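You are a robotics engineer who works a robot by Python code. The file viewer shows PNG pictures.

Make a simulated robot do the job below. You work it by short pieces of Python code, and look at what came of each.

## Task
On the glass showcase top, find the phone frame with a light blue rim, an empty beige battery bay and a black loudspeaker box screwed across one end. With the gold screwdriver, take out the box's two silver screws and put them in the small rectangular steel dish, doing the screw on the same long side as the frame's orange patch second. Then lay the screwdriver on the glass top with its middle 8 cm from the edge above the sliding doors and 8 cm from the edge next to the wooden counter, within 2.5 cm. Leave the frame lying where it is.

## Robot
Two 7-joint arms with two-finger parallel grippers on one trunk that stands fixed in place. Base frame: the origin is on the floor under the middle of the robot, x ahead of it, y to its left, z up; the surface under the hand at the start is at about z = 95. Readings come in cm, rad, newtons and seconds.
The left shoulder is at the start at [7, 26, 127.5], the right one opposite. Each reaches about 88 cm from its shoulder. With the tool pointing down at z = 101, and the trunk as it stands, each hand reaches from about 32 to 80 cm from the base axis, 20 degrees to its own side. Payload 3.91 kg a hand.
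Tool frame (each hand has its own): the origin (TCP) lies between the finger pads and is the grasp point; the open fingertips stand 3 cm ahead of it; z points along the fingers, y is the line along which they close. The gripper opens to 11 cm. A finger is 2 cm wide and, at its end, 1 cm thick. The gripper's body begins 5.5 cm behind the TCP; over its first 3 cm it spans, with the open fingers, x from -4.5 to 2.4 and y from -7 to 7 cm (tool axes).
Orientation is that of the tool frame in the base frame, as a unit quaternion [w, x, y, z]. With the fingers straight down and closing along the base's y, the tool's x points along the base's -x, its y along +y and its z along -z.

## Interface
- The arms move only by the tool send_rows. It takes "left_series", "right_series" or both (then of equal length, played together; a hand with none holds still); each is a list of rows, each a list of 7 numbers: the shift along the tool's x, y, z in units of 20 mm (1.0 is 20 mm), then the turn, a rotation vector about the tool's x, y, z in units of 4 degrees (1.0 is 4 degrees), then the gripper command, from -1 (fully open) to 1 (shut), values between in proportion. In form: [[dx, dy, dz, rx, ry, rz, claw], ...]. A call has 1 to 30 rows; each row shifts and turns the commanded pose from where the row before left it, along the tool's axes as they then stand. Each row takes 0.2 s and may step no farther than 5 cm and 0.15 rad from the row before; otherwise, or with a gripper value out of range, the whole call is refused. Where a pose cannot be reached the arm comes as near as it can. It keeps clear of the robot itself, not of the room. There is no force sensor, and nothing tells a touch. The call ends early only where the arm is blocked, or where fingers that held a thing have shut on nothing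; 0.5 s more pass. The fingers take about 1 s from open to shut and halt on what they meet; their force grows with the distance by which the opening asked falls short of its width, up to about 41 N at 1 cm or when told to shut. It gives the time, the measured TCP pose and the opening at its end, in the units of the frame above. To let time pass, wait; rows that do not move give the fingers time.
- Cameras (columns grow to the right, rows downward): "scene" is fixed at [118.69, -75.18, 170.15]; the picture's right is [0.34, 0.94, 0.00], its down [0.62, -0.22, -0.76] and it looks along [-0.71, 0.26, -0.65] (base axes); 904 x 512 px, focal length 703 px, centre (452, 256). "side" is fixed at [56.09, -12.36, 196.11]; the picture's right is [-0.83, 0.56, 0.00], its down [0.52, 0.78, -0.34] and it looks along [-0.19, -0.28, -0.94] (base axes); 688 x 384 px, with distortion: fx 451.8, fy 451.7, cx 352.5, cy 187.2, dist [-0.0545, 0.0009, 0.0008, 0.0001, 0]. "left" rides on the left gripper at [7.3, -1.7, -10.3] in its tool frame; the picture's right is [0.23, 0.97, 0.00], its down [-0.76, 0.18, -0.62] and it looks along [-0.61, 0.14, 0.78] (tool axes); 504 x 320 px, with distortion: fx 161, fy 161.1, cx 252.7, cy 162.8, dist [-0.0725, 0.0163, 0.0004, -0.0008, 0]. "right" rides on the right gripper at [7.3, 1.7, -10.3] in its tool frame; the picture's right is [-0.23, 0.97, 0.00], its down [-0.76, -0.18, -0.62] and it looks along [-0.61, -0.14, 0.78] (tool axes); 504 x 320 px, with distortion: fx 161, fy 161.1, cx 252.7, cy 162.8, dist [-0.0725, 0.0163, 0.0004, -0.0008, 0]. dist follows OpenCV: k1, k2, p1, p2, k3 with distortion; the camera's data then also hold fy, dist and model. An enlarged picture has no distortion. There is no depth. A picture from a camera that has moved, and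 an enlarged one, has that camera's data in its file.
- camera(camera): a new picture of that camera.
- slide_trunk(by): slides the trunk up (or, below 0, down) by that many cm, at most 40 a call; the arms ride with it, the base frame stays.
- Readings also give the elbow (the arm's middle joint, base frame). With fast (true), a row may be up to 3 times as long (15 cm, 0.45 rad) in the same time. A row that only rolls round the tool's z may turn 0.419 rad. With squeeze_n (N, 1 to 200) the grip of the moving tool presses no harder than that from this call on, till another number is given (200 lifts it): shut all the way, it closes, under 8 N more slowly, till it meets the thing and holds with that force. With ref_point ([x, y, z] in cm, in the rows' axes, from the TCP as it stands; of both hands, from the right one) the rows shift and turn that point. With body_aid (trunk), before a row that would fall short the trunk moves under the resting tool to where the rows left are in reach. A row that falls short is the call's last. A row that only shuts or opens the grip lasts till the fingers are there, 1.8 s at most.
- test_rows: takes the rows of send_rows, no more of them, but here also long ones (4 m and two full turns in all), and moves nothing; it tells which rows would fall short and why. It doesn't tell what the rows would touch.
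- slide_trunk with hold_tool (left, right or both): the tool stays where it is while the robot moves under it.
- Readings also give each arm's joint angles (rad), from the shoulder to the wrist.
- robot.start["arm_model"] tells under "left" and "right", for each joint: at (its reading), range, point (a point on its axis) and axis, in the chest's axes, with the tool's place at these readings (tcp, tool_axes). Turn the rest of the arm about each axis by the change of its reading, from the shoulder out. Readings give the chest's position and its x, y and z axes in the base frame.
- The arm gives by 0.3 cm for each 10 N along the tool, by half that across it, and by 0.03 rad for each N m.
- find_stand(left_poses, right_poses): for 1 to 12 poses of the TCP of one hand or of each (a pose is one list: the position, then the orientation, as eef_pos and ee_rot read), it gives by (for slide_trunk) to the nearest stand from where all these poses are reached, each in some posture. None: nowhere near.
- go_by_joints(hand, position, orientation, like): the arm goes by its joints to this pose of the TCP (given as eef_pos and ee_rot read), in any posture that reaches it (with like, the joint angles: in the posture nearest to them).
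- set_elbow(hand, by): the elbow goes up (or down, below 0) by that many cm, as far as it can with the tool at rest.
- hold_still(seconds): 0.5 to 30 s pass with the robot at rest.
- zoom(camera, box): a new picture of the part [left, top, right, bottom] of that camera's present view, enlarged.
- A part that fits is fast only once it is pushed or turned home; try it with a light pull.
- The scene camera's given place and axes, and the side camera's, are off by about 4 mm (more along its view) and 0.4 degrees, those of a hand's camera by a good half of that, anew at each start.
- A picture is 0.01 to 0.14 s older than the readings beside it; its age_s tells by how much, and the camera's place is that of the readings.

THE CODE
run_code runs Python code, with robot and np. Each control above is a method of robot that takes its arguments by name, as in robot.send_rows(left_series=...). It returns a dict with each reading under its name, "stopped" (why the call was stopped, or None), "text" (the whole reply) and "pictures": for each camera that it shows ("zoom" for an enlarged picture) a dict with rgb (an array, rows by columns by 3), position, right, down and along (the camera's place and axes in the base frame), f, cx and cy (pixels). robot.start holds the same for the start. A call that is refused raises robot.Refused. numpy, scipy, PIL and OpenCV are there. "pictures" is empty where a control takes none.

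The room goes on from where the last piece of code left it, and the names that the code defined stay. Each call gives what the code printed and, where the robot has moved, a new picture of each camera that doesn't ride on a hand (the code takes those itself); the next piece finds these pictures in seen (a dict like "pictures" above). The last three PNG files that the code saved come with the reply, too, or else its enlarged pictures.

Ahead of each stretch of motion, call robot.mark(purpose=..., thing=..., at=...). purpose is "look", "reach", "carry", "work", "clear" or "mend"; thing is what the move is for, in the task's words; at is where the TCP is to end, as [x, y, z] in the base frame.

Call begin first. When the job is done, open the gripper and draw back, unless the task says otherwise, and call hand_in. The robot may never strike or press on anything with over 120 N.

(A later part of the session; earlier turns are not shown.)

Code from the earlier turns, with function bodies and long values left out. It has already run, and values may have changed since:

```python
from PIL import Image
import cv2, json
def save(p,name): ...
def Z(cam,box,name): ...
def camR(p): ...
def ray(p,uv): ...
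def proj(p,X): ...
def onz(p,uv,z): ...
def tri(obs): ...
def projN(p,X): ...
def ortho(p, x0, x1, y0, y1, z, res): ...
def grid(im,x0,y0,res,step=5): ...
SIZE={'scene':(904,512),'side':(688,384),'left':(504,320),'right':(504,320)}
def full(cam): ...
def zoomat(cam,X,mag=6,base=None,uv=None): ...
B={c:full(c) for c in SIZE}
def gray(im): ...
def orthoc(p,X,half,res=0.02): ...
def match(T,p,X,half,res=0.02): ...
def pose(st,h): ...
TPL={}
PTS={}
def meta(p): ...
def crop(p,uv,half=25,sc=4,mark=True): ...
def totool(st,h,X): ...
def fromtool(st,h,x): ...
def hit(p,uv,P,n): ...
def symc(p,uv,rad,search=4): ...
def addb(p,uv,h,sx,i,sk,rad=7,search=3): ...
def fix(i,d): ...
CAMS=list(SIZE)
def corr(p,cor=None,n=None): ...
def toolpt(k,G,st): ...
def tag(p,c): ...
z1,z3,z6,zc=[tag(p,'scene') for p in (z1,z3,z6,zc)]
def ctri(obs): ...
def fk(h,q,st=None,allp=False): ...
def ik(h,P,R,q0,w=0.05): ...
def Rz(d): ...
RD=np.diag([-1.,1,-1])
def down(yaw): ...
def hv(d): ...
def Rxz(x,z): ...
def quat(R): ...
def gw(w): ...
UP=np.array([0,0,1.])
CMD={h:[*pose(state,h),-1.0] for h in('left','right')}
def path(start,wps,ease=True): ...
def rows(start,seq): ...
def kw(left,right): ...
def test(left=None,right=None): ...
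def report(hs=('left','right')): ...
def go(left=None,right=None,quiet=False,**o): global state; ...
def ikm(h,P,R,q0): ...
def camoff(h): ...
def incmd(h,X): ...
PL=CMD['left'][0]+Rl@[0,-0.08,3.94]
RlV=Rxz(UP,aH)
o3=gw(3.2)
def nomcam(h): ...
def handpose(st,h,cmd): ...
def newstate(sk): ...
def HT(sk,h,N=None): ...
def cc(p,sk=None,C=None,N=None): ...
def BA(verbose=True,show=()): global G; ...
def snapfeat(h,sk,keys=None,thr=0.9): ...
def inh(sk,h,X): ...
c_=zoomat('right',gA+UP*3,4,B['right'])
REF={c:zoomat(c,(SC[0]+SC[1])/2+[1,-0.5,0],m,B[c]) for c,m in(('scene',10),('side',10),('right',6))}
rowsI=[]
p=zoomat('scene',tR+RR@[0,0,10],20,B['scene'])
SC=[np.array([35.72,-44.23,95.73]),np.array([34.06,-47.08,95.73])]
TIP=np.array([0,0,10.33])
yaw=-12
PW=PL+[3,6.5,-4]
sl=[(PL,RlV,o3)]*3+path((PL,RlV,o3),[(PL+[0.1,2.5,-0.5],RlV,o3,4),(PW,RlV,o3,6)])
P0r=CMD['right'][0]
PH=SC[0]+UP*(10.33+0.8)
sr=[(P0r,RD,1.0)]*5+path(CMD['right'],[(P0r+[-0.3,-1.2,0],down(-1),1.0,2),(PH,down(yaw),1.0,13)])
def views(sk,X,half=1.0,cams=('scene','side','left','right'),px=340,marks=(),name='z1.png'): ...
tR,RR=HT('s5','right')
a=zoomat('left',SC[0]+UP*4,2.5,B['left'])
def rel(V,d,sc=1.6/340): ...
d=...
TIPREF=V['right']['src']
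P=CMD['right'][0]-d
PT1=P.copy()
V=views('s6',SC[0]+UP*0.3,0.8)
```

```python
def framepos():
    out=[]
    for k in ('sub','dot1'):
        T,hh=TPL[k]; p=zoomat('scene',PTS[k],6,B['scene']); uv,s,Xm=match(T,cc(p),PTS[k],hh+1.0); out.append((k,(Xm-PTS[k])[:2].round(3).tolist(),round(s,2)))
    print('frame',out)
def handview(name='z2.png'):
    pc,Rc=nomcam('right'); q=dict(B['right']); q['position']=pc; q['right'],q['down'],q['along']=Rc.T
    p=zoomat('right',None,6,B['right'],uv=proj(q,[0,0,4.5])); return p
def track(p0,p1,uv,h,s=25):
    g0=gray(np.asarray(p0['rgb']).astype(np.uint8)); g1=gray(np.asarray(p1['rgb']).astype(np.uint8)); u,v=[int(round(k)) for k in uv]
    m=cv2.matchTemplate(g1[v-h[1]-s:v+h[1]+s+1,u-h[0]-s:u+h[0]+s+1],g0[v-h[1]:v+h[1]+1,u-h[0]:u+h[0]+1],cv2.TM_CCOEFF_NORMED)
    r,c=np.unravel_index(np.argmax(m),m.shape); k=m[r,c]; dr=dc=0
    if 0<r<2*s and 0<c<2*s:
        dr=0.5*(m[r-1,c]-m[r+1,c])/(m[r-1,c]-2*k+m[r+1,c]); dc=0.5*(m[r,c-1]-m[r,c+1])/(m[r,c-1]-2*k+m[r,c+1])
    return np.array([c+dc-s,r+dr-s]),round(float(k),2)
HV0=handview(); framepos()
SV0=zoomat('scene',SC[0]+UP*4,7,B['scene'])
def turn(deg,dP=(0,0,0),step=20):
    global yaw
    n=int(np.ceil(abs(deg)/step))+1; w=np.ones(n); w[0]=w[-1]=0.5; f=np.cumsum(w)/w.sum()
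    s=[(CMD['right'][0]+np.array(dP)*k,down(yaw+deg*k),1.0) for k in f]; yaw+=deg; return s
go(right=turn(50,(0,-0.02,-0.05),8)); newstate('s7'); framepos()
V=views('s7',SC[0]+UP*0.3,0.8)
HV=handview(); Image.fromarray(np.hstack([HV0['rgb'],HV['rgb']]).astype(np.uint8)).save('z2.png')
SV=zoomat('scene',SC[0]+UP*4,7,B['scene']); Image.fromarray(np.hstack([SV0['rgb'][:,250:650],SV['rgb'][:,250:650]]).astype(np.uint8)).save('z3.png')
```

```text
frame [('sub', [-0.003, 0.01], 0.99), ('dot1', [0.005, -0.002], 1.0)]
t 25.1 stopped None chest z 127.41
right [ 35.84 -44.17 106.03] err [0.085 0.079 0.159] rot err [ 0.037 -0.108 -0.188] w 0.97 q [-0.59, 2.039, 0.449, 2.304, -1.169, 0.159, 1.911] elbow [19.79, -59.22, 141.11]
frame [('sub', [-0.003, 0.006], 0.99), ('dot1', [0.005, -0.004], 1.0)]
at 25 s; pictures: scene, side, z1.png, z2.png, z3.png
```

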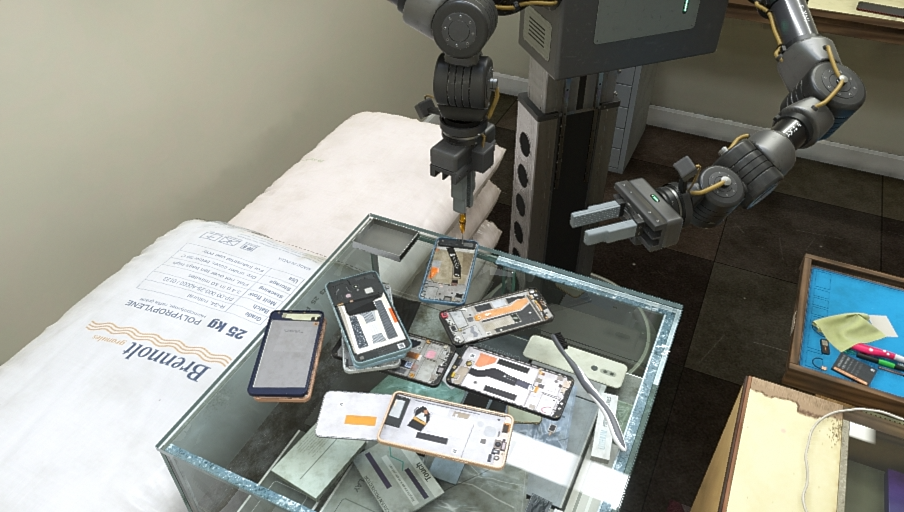

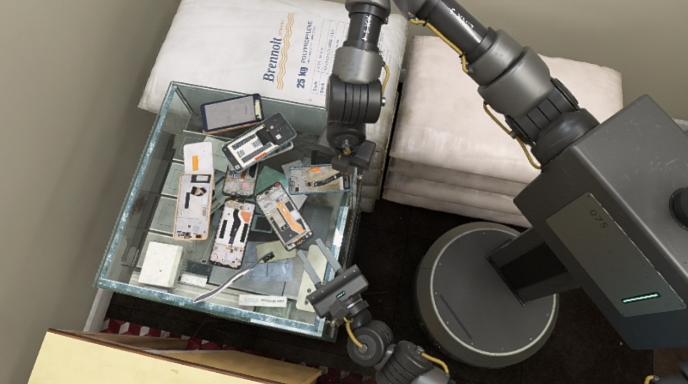

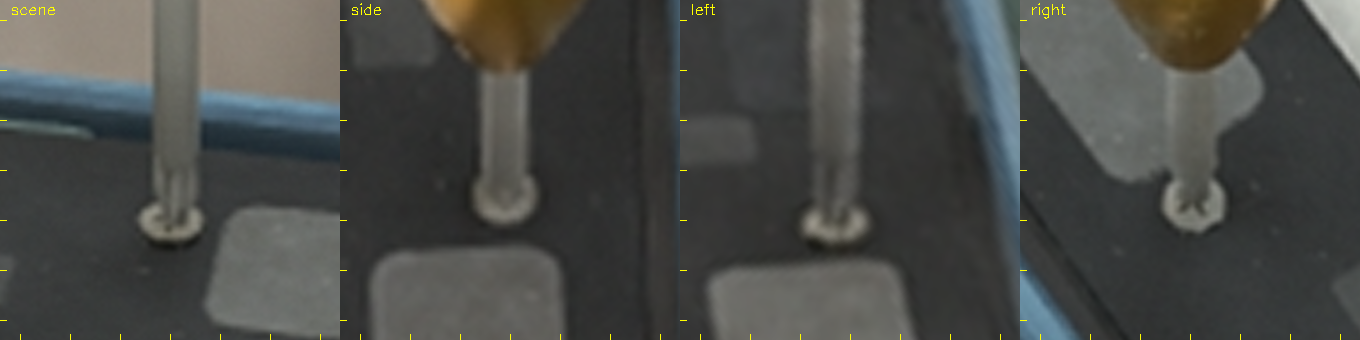

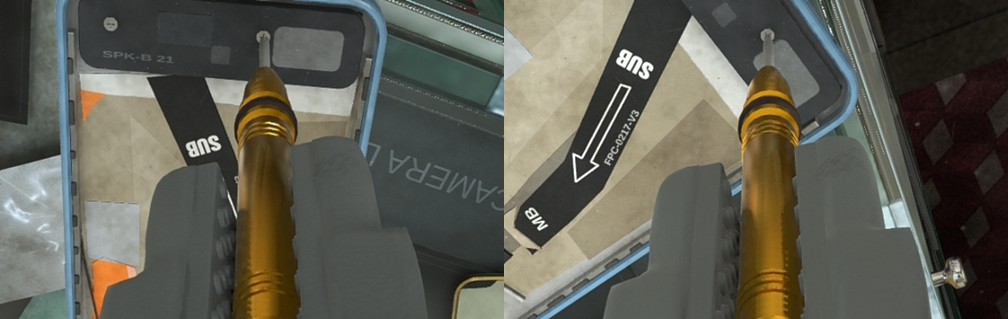

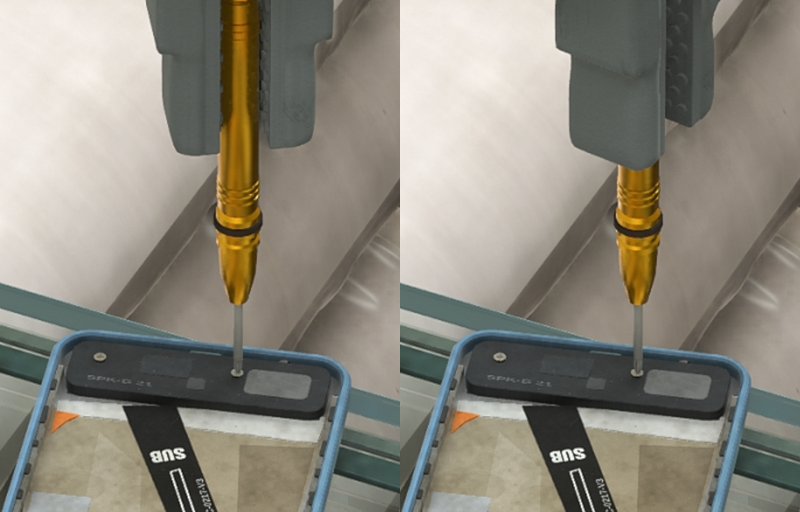

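```python
def topviews(V,sk,S,name='z2.png',cams=('scene','side','right'),h=0.35):
    ims=[cv2.resize(orthoc(cc(V[c]['src'],sk),S,h,0.002),(350,350)) for c in cams]
    Image.fromarray(np.hstack(ims)).save(name)
topviews(V,'s7',SC[0])
V2=views('s7',SC[0]+UP*0.1,0.35,name='z1.png')
print(V['right']['src']['f'], V['left']['src']['f'], V['scene']['src']['f'])
print(track(SV0,SV,(489,228),(22,20)),track(HV0,HV,(266,112),(24,16)))
```

```text
935.9 919.5 6987.2
(array([0.161, 0.841]), 0.99) (array([ 0.341, -0.849]), 0.75)
at 25 s; pictures: z2.png, z1.png
```

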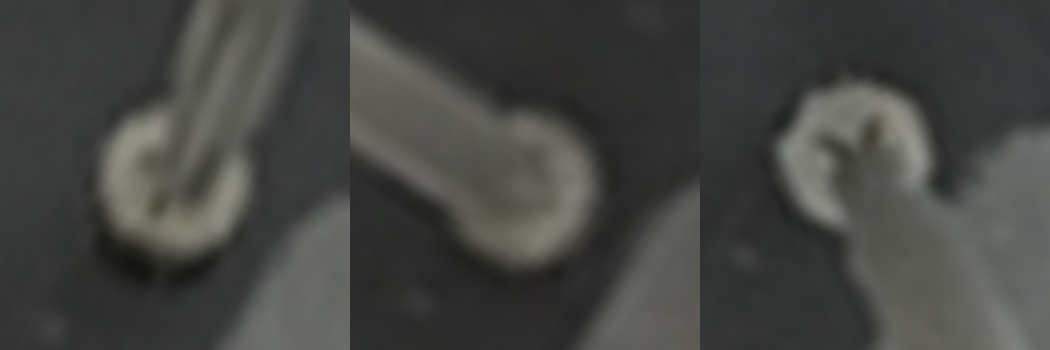

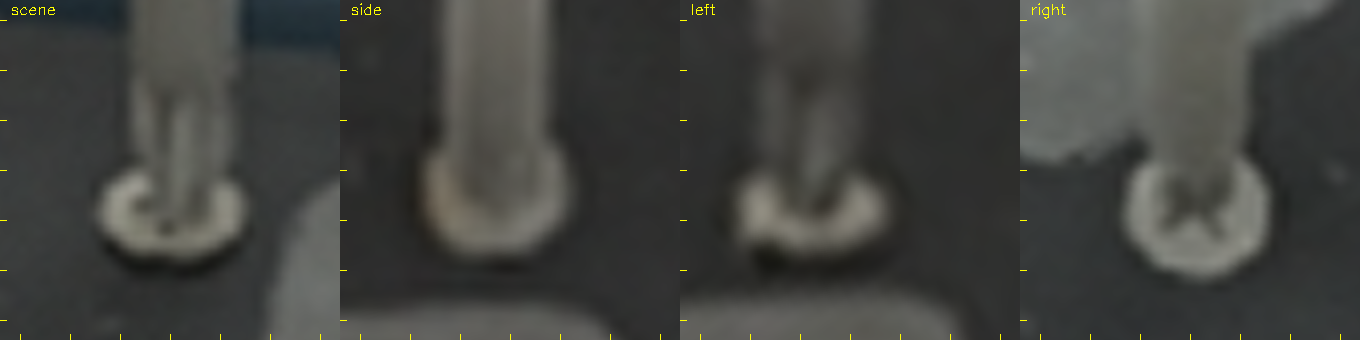

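```python
def check(sk,S,half=0.45):
    global V,HV,SV
    newstate(sk); framepos()
    V=views(sk,S+UP*0.15,half); topviews(V,sk,S)
    HV=handview(); SV=zoomat('scene',S+UP*4,7,B['scene'])
    print('yaw',yaw,'ring scene',track(SV0,SV,RINGUV,(22,20)),'ring hand',track(HV0,HV,(266,112),(24,16)))
RINGUV=(489,228)
go(right=turn(70,(0,0,0),10)); check('s8',SC[0])
```

```text
t 27.1 stopped None chest z 127.48
right [ 35.79 -44.21 106.02] err [0.035 0.039 0.149] rot err [-0.042 -0.253  0.232] w 0.97 q [-0.586, 2.04, 0.44, 2.306, -1.164, 0.152, 0.684] elbow [19.29, -59.48, 141.15]
frame [('sub', [-0.003, 0.006], 0.99), ('dot1', [0.006, -0.004], 1.0)]
yaw 108 ring scene (array([-0.31 ,  1.989]), 0.99) ring hand (array([-0.604,  2.864]), 0.61)
at 27 s; pictures: scene, side, z1.png, z2.png
```

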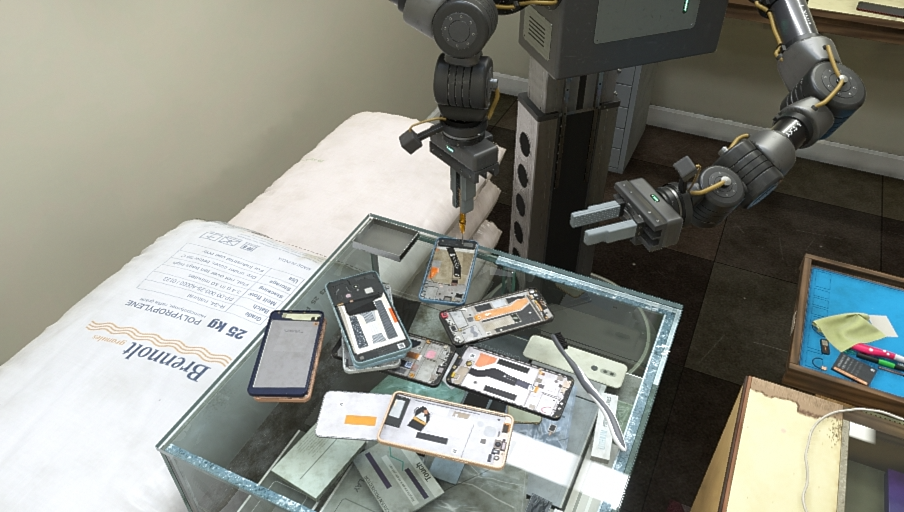

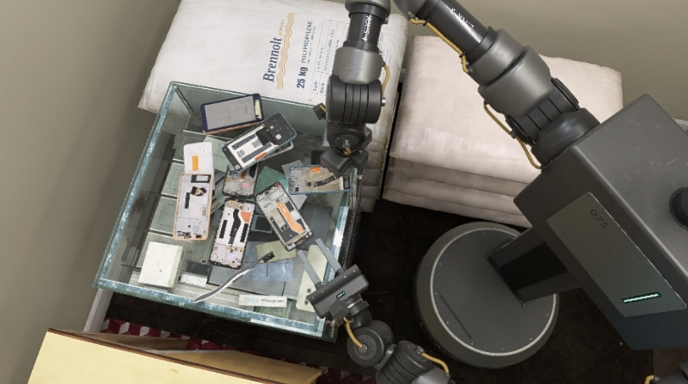

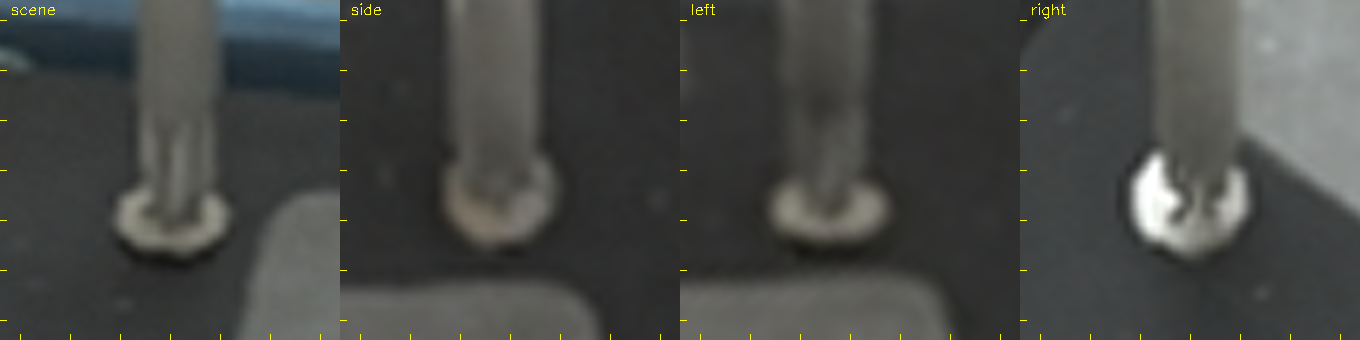

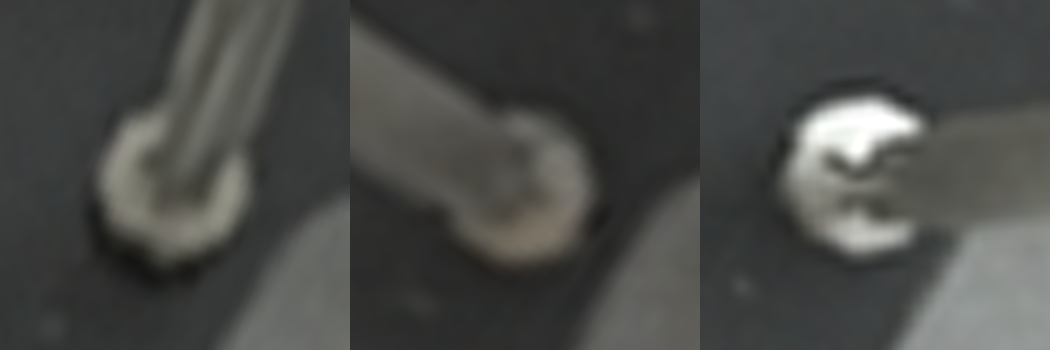

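```python
def stack(sk,c,X,half=0.35,px=400,n=8,top=False):
    q0=cc(B[c],sk); u,v=proj(q0,X); W,H=SIZE[c]; acc=[]; rng=np.random.default_rng(1)
    for i in range(n):
        mag=6.0*(1+0.1*rng.random()); w=W/mag/2; h=H/mag/2; uu=np.clip(u+rng.uniform(-8,8),w,W-w); vv=np.clip(v+rng.uniform(-8,8),h,H-h)
        p=tag(robot.zoom(camera=c,box=[float(uu-w),float(vv-h),float(uu+w),float(vv+h)])['pictures']['zoom'],c); q=cc(p,sk)
        d=X-q['position']; d/=np.linalg.norm(d); r=np.cross(d,UP); r/=np.linalg.norm(r); dn=np.cross(d,r)
        if top: r=np.array([0,1.,0]); dn=np.array([1.,0,0])
        a=(np.arange(px)-px/2)*2*half/px; A,Bm=np.meshgrid(a,a)
        uv=projN(q,X+A[...,None]*r+Bm[...,None]*dn).astype(np.float32)
        acc.append(cv2.remap(np.asarray(p['rgb']).astype(np.float32),uv[...,0],uv[...,1],cv2.INTER_CUBIC))
    im=np.mean(acc,0); im=im+1.2*(im-cv2.GaussianBlur(im,(0,0),0.025*px/2/half)); lo,hi=np.percentile(im,[0.5,99.8])
    return np.clip((im-lo)/(hi-lo)*255,0,255).astype(np.uint8)
K8=np.hstack([stack('s8',c,SC[0]+UP*0.12,px=340) for c in ('scene','side','left','right')]); Image.fromarray(K8).save('z1.png')
Image.fromarray(np.hstack([HV0['rgb'],HV['rgb']]).astype(np.uint8)).save('z2.png')
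```

```text
at 27 s; pictures: z1.png, z2.png
```

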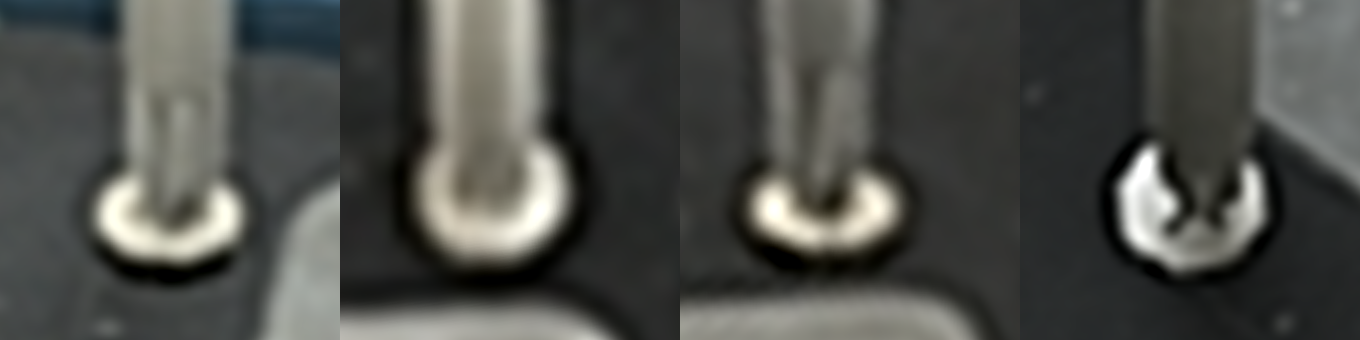

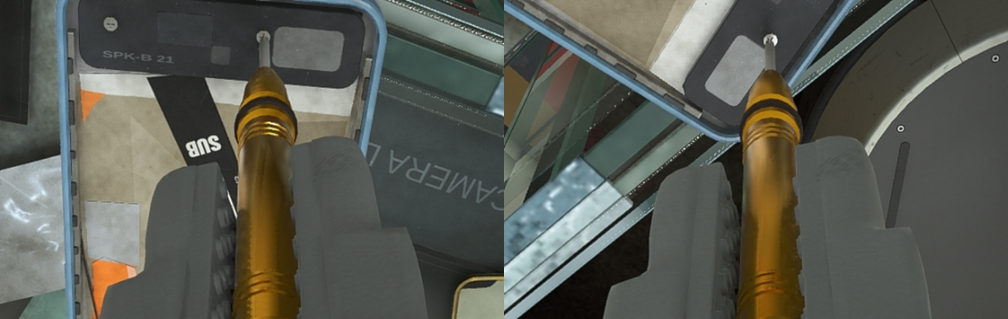

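```python
def check(sk,S,half=0.4):
    global HV,SV
    newstate(sk); framepos()
    Image.fromarray(np.hstack([stack(sk,c,S+UP*0.12,half,340,3) for c in ('scene','side','left','right')])).save('z1.png')
    HV=handview(); SV=zoomat('scene',S+UP*4,7,B['scene'])
    print('yaw',yaw,'ring scene',track(SV0,SV,RINGUV,(22,20)))
    Image.fromarray(np.hstack([crop(p,(263,50),45,4) for p in (HV0,HV)])).save('z2.png')
go(right=turn(135,(-0.06,0.005,0),8.4)); check('s9',SC[0])
```

```text
t 31.1 stopped None chest z 127.48
right [ 35.79 -44.1  105.94] err [0.095 0.144 0.069] rot err [ 0.044 -0.51  -0.228] w 1.02 q [-0.588, 2.028, 0.452, 2.309, -1.175, 0.148, -1.665] elbow [19.05, -59.31, 140.85]
frame [('sub', [-0.0, -0.014], 0.99), ('dot1', [0.01, -0.013], 0.99)]
yaw 243 ring scene (array([0.928, 1.108]), 0.99)
at 31 s; pictures: scene, side, z1.png, z2.png
```

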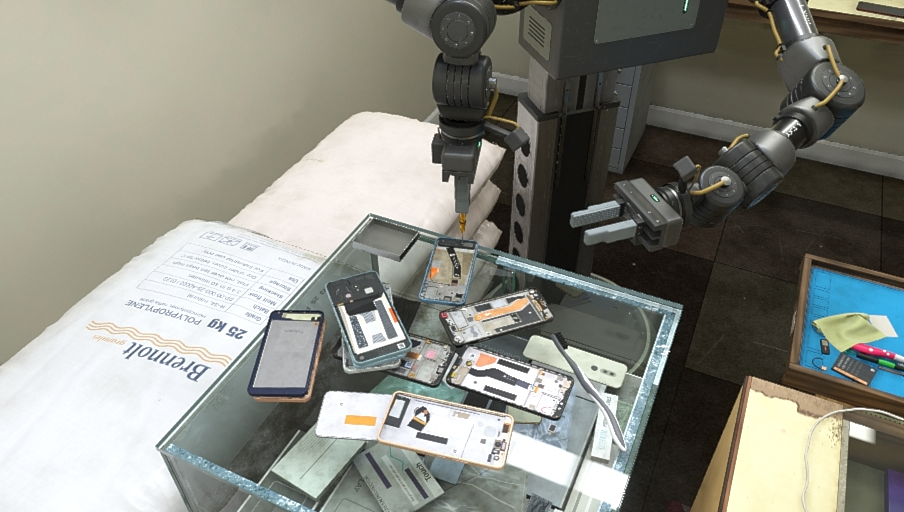

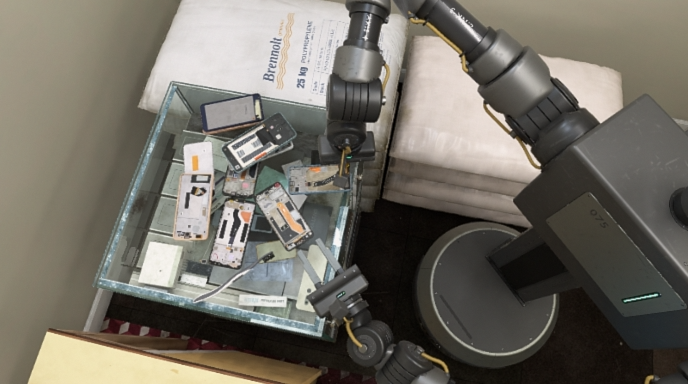

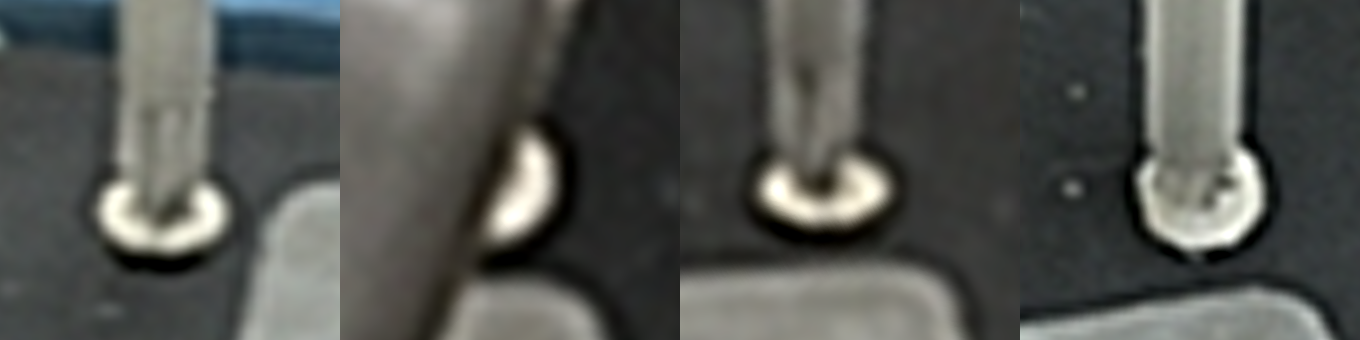

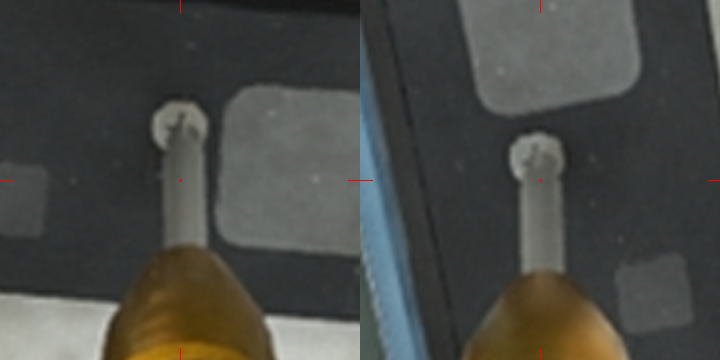

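```python
def toolcam(p):
    pc,Rc=nomcam('right'); q=dict(p); q['position']=pc; q['right'],q['down'],q['along']=Rc.T; return corr(q)
def toolview(p,X,half,px=400):
    q=toolcam(p); X=np.array(X,float); d=X-q['position']; d/=np.linalg.norm(d); r=np.cross(d,[0,0,-1.]); r/=np.linalg.norm(r); dn=np.cross(d,r)
    a=(np.arange(px)-px/2)*2*half/px; A,Bm=np.meshgrid(a,a); uv=projN(q,X+A[...,None]*r+Bm[...,None]*dn).astype(np.float32)
    return dict(position=q['position'],right=r,down=dn,along=d,f=np.linalg.norm(X-q['position'])*px/2/half,cx=px/2,cy=px/2,rgb=cv2.remap(np.asarray(p['rgb']).astype(np.uint8),uv[...,0],uv[...,1],cv2.INTER_CUBIC))
def capview(): return zoomat('right',None,4,B['right'],uv=proj(toolcam(B['right']),[0,0,1]))
CV0=c_; CV=capview()
def ov(v,circles):
    im=v['rgb'].copy()
    for X,r in circles:
        for t in np.arange(0,6.28,0.2):
            cv2.circle(im,tuple(int(round(k)) for k in proj(v,np.array(X)+r*np.array([np.cos(t),np.sin(t),0]))),1,(0,0,255),-1)
    return im
circ=[((0,0,-0.92),.61),((0,0,5.62),.55)]
Image.fromarray(np.hstack([ov(toolview(p,[0,0,1.5],2.8,600),circ) for p in (CV0,CV)])).save('z1.png')
tR,RR=HT('s9','right')
V=views('s9',SC[0]+UP*6,7,cams=('scene','left'),px=700,marks=[tR+RR@[0,0,z] for z in range(-2,11)],name='z2.png')
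```

```text
at 31 s; pictures: z1.png, z2.png
```

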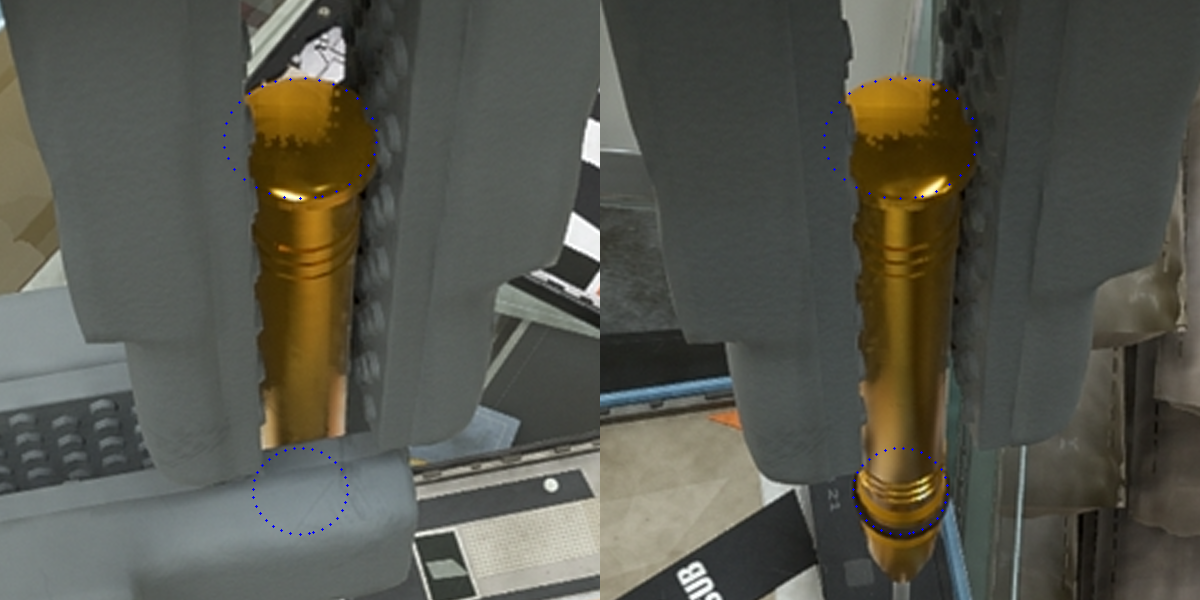

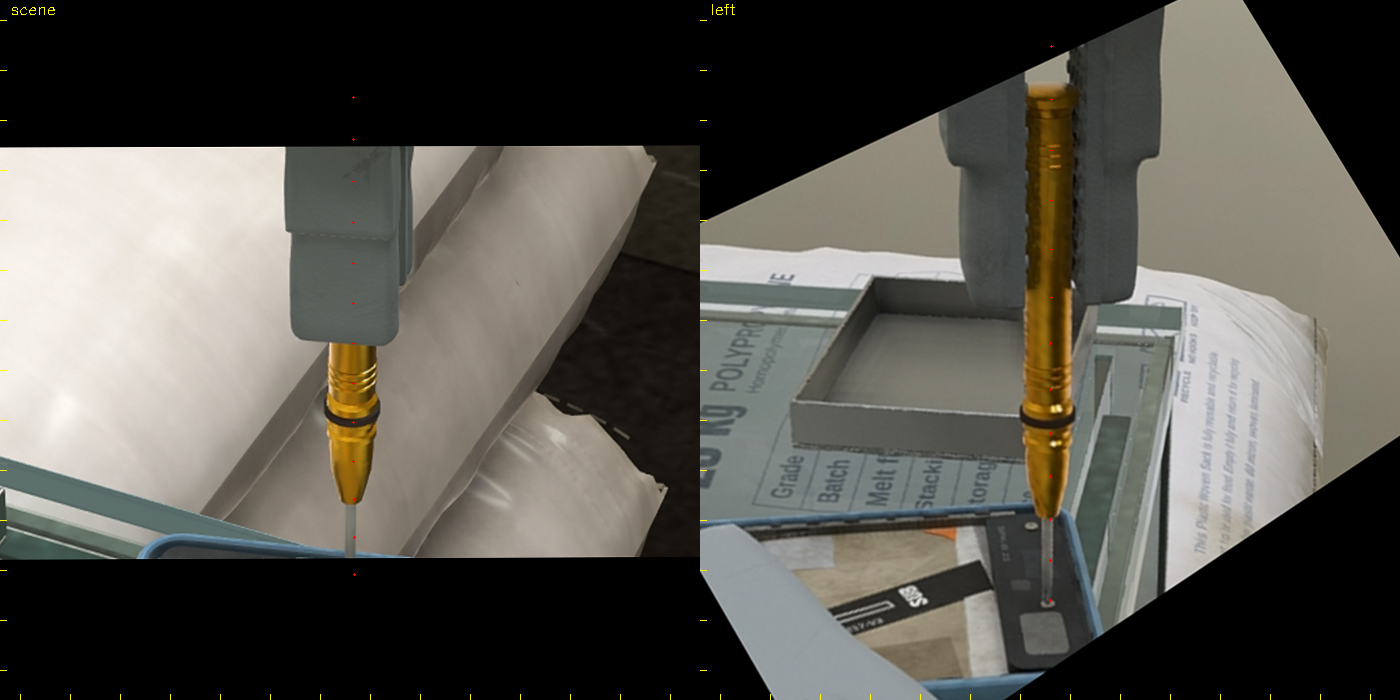

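```python
def tipxy(p):
    """nose end of the handle in the hand camera -> lean of the screwdriver"""
    v=toolview(p,[0,0,9.3],0.9,360); return v
go(right=turn(67,(0.0,-0.06,0.01),12)); newstate('s10'); HVa=handview(); SV=zoomat('scene',SC[0]+UP*4,7,B['scene']); print(track(SV0,SV,RINGUV,(22,20)))
PZ=CMD['right'][0].copy()
s=path(CMD['right'],[(PZ+UP*0.55,down(yaw),1.0,3)]); keep=CMD['right']; CMD['right']=list(s[-1]); s+=turn(-270,step=22.5); CMD['right']=keep
go(right=s); check('s11',SC[0],0.6)
Image.fromarray(np.hstack([ov(tipxy(p),[((0,0,10.25),.155)]) for p in (TIPREF,HV0,HVa,HV)])).save('z2.png')
```

```text
t 32.8 stopped None chest z 127.52
right [ 35.83 -44.3  105.92] err [0.135 0.004 0.039] rot err [ 0.152  0.055 -0.055] w 1.02 q [-0.592, 2.037, 0.447, 2.299, -1.169, 0.159, -2.841] elbow [19.32, -59.05, 141.21]
(array([-0.423,  1.173]), 0.99)
t 36.5 stopped None chest z 127.4
right [ 35.78 -44.3  106.32] err [ 0.085  0.004 -0.111] rot err [ 0.     0.    -0.122] w 0.99 q [-0.583, 2.037, 0.452, 2.307, -1.18, 0.162, 1.878] elbow [19.35, -59.37, 140.88]
frame [('sub', [-0.002, -0.014], 0.99), ('dot1', [0.01, -0.013], 0.99)]
yaw 40 ring scene (array([-8.255, -8.357]), 0.99)
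at 37 s; pictures: scene, side, z1.png, z2.png
```

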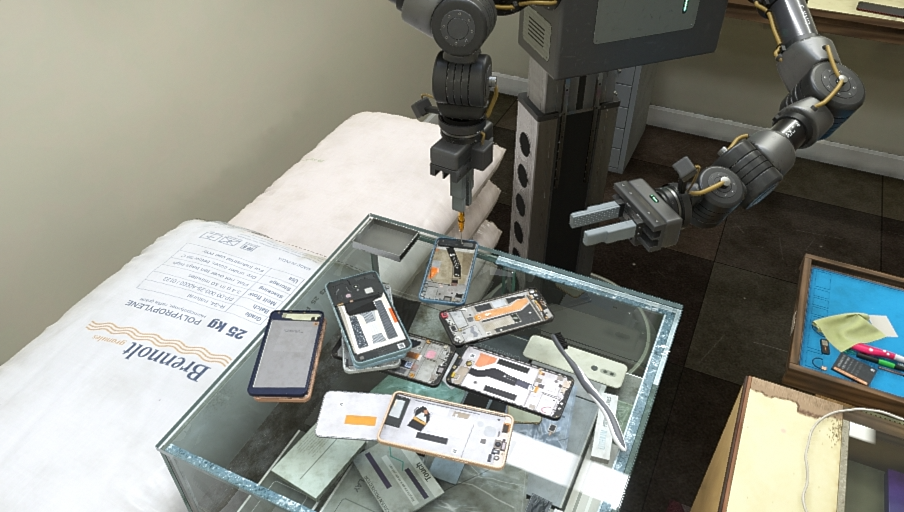

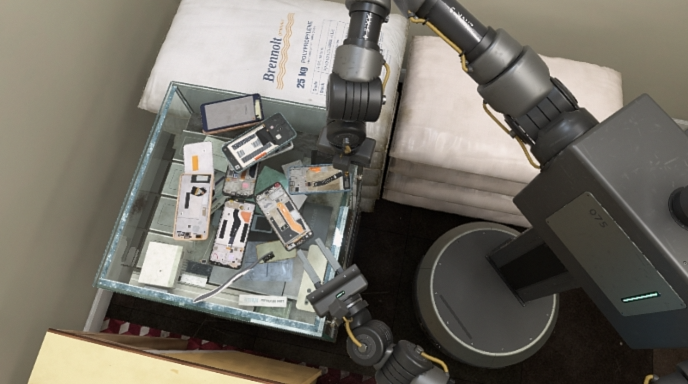

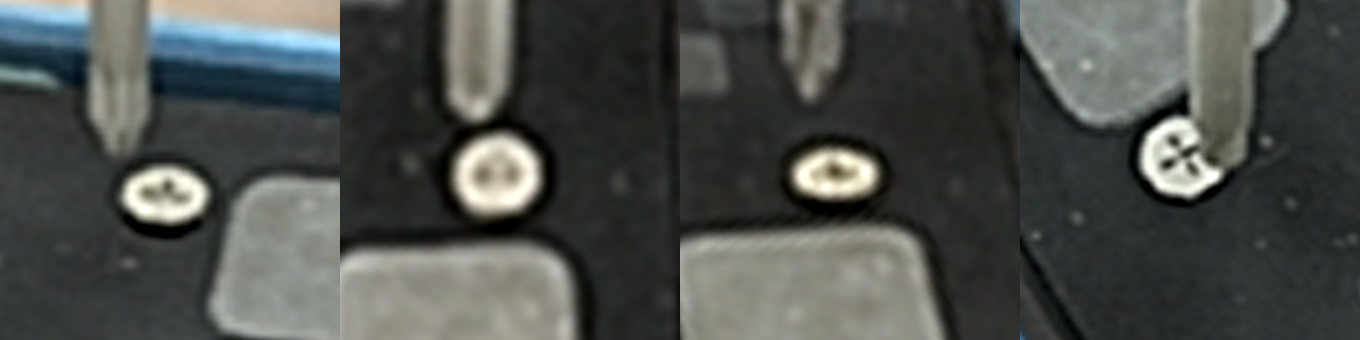

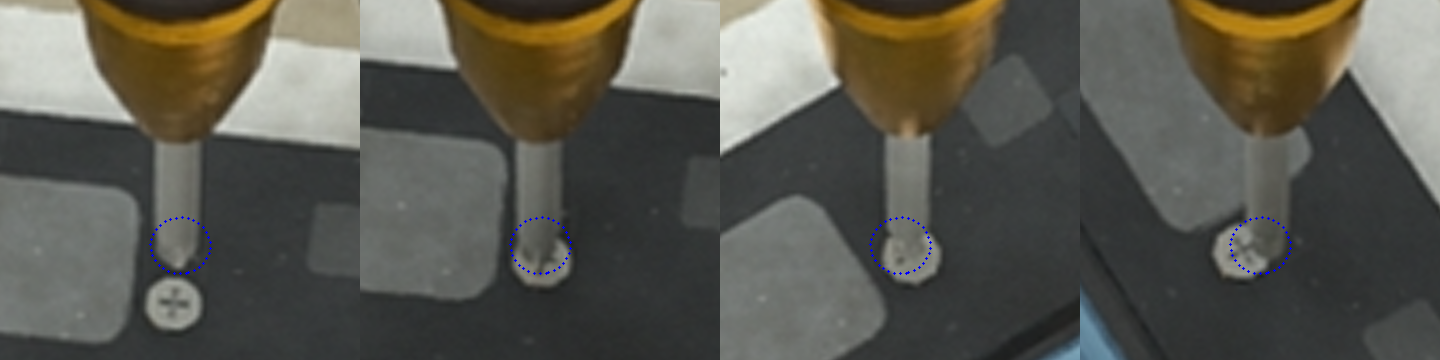

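```python
def axes(sk,X):
    o={}
    for c in CAMS:
        d=X-cc(B[c],sk)['position']; d/=np.linalg.norm(d); r=np.cross(d,UP); r/=np.linalg.norm(r); o[c]=dict(right=r,down=np.cross(d,r))
    return o
d=rel(axes('s11',SC[0]),{'scene':((118,154),(164,193)),'side':((137,117),(157,174)),'left':((131,99),(154,172)),'right':((202,165),(160,155))},1.2/340)
PT=CMD['right'][0]-d; print(PT,PT1)
go(right=path(CMD['right'],[(PT+UP*0.15,down(yaw),1.0,2),(PT-UP*0.25,down(yaw),1.0,3)])); check('s12',SC[0],0.45)
```

```text
rel [-0.022 -0.168  0.205] res [-0.003  0.005 -0.001 -0.015 -0.002  0.005 -0.012 -0.009]
[ 35.717 -44.136 106.226] [ 35.755 -44.229 106.121]
t 37.9 stopped None chest z 127.52
right [ 35.84 -44.11 106.01] err [0.123 0.026 0.034] rot err [-0.176 -0.186  0.133] w 0.99 q [-0.597, 2.042, 0.452, 2.307, -1.169, 0.152, 1.88] elbow [19.65, -59.17, 141.29]
frame [('sub', [-0.001, -0.013], 0.99), ('dot1', [0.01, -0.013], 0.99)]
yaw 40 ring scene (array([1.484, 0.366]), 0.98)
at 38 s; pictures: scene, side, z1.png, z2.png
```

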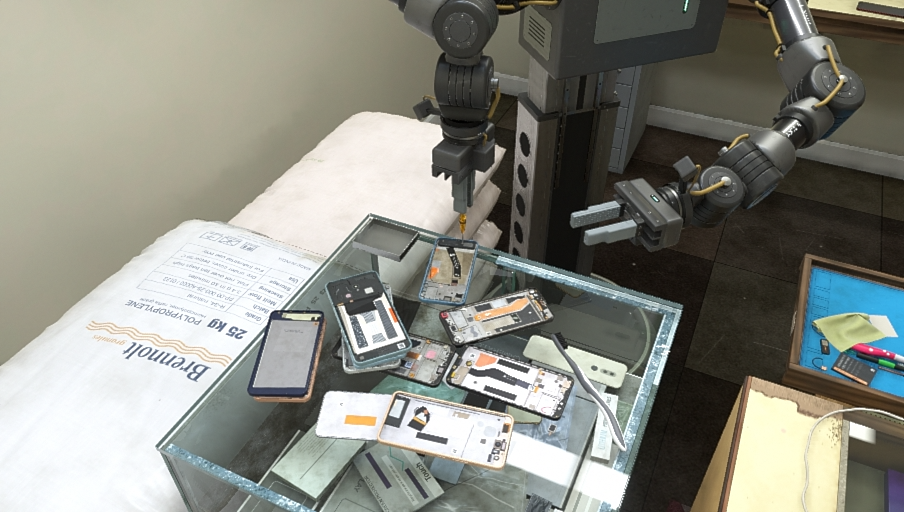

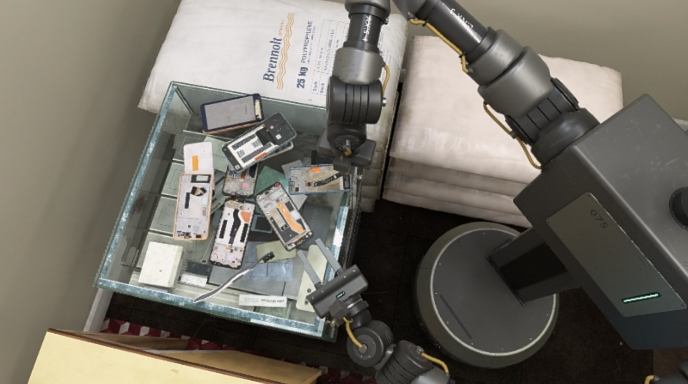

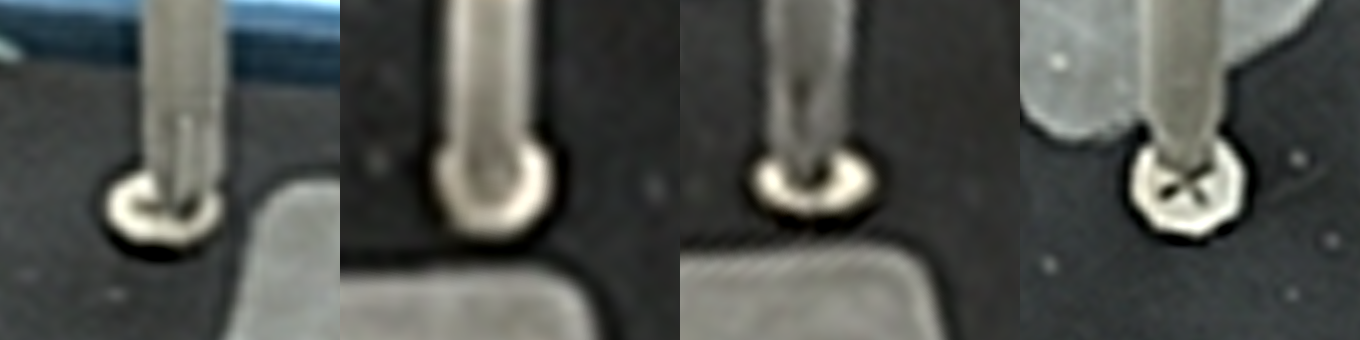

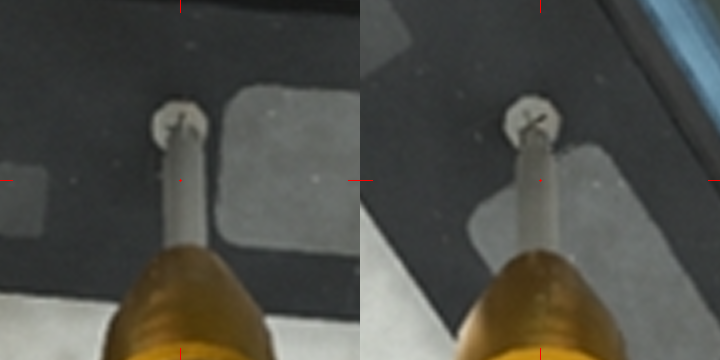

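```python
def stroke(start,y0,deg,Pc,rise=0.0,step=17):
    """turn anticlockwise; the hand moves onto the screw's axis Pc in the first rows"""
    inc=[4,8,8,8]; rest=deg-sum(inc)-8; n=int(np.ceil(rest/step)); inc+=[rest/n]*n+[8]; a=y0+np.cumsum(inc); s=[]
    for i,k in enumerate(a):
        P=start+(Pc-start)*min(1,(i+1)/4)
        if i==len(a)-1: P=P+UP*rise
        s.append((P,down(k),1.0))
    return s
PC=np.array([35.665,-44.25,105.93])
go(right=stroke(CMD['right'][0],yaw,270,PC)); yaw+=270; check('s13',SC[0],0.45)
```

```text
t 42.0 stopped None chest z 127.47
right [ 35.74 -44.27 106.05] err [ 0.075 -0.02   0.12 ] rot err [ 0.048  0.104 -0.055] w 0.99 q [-0.588, 2.042, 0.442, 2.302, -1.164, 0.161, -2.838] elbow [19.37, -59.32, 141.44]
frame [('sub', [-0.001, -0.013], 0.99), ('dot1', [0.01, -0.012], 0.99)]
yaw 310 ring scene (array([2.172, 0.228]), 0.99)
at 42 s; pictures: scene, side, z1.png, z2.png
```

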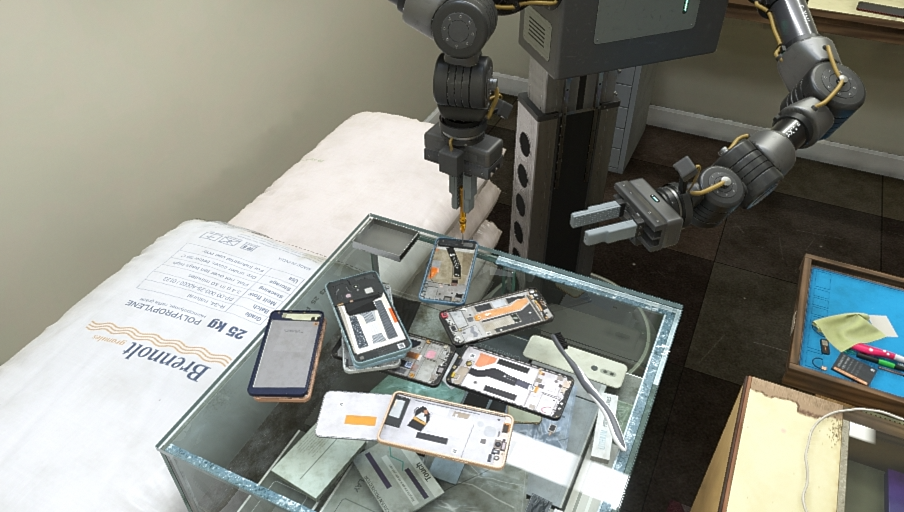

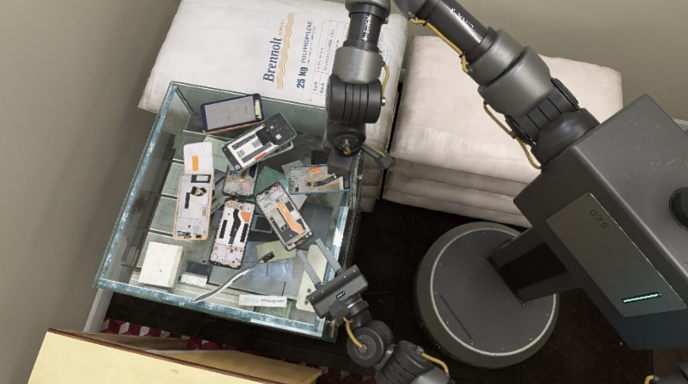

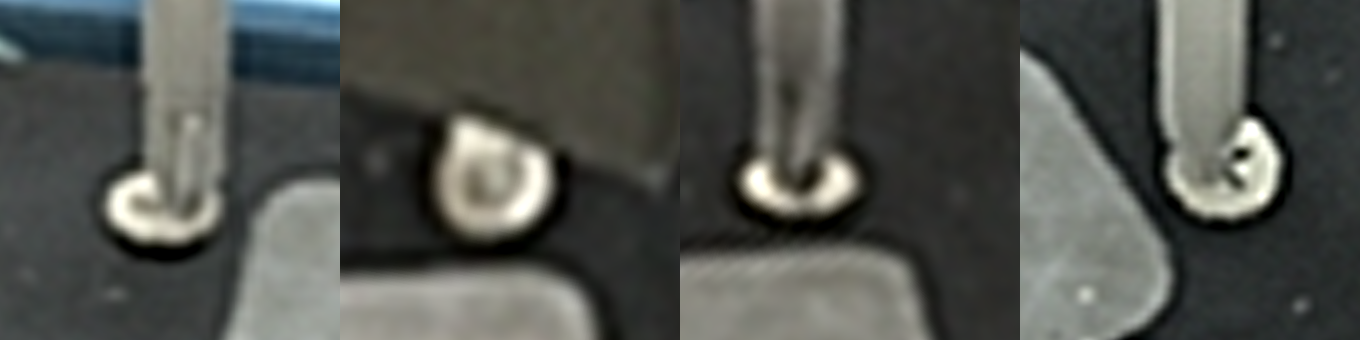

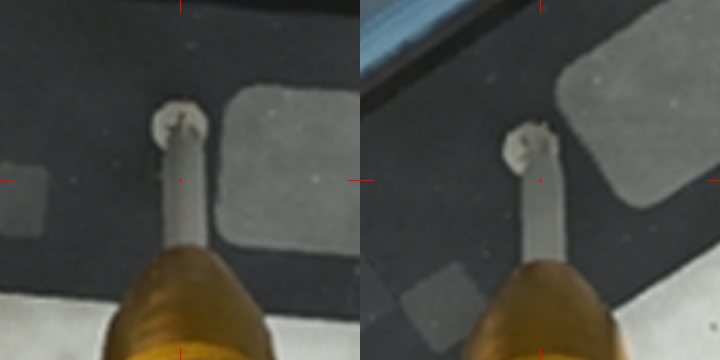

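```python
def enh(im):
    im=im.astype(np.float32); lo,hi=np.percentile(im,[0.5,99.8]); return np.clip((im-lo)/(hi-lo)*255,0,255).astype(np.uint8)
r1=[enh(cv2.resize(orthoc(cc(p,sk),SC[0],0.3,0.002),(280,280))) for p,sk in ((REF['right'],'s4'),(TIPREF,'s5'),(HV0,'s6'),(HVa,'s10'),(HV,'s13'))]
pS=zoomat('scene',(SC[0]+SC[1])/2+[1,-0.5,0],10,B['scene'])
r2=[enh(cv2.resize(orthoc(cc(p),SC[0],0.3,0.002),(280,280))) for p in (z3,REF['scene'],SV0,V2['scene']['src'],pS)]
Image.fromarray(np.vstack([np.hstack(r1),np.hstack(r2)])).save('z1.png')
for nm,X,h in (('pad corner',[35.95,-43.85,95.73],0.2),('sq',[36.0,-45.0,95.73],0.3),('screw2',SC[1],0.25),('screw1 left/front',SC[0]+[0.1,-0.12,0],0.09)):
    X=np.array(X); T=orthoc(cc(REF['scene']),X,h,0.005); print(nm,[ (match(T,cc(p),X,h+0.1,0.005)[2]-X)[:2] for p in (SV0,V2['scene']['src'],pS)])
```

```text
pad corner [array([ 0.006, -0.008]), array([ 0.011, -0.009]), array([ 0.001, -0.021])]
sq [array([ 0.001, -0.008]), array([ 0.   , -0.009]), array([-0.005, -0.024])]
screw2 [array([ 0.004, -0.01 ]), array([ 0.007, -0.011]), array([ 0.004, -0.028])]
screw1 left/front [array([ 0.015, -0.02 ]), array([ 0.008, -0.019]), array([ 0.004, -0.035])]
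at 42 s; pictures: z1.png
```

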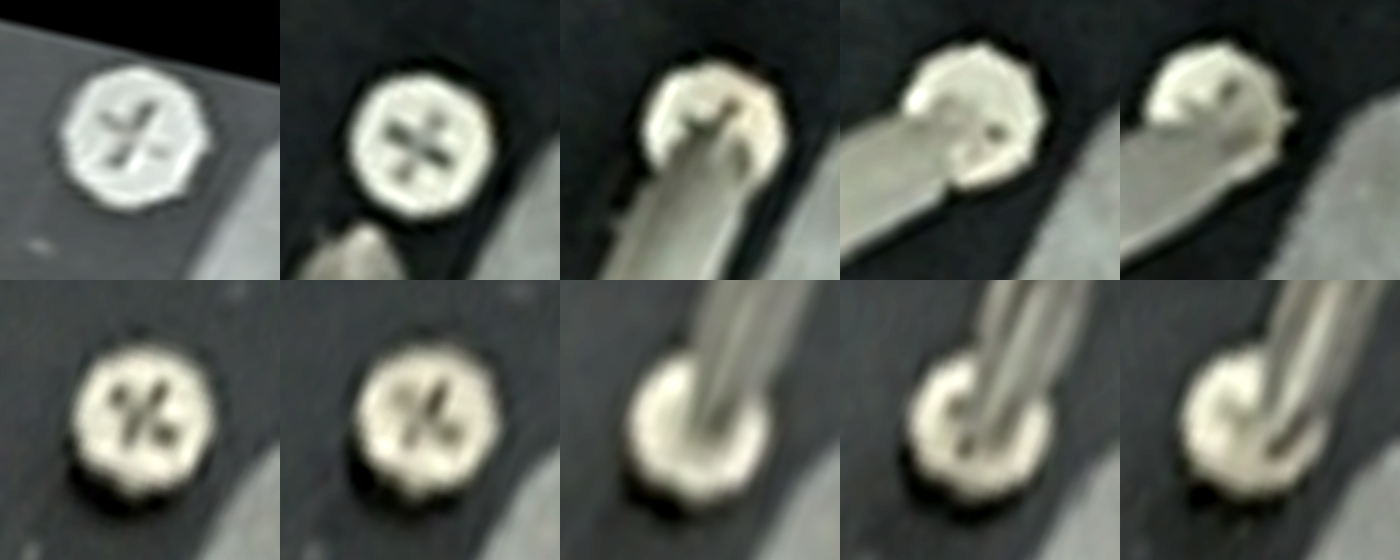

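```python
tL,RL=HT('s13','left')
a=zoomat('scene',tL+RL@[0,0,-3],9,B['scene']); b=zoomat('side',tL+RL@[0,0,-2],9,B['side'])
def ann(p,name,pts):
    im=np.asarray(p['rgb']).astype(np.uint8).copy()
    for X in pts: cv2.circle(im,tuple(int(round(k)) for k in proj(cc(p,'s13'),X)),1,(255,0,0),-1)
    Image.fromarray(cv2.resize(im,None,fx=1.5,fy=1.5,interpolation=cv2.INTER_CUBIC)).save(name)
pts=[tL+RL@[1,y,z] for y in(-1.6,1.6) for z in range(-5,4)]
ann(a,'z1.png',pts); ann(b,'z2.png',pts)
c2=zoomat('right',tL+RL@[0,0,-2],4,B['right']); ann(c2,'z3.png',pts)
```

```text
at 42 s; pictures: z1.png, z2.png, z3.png
```

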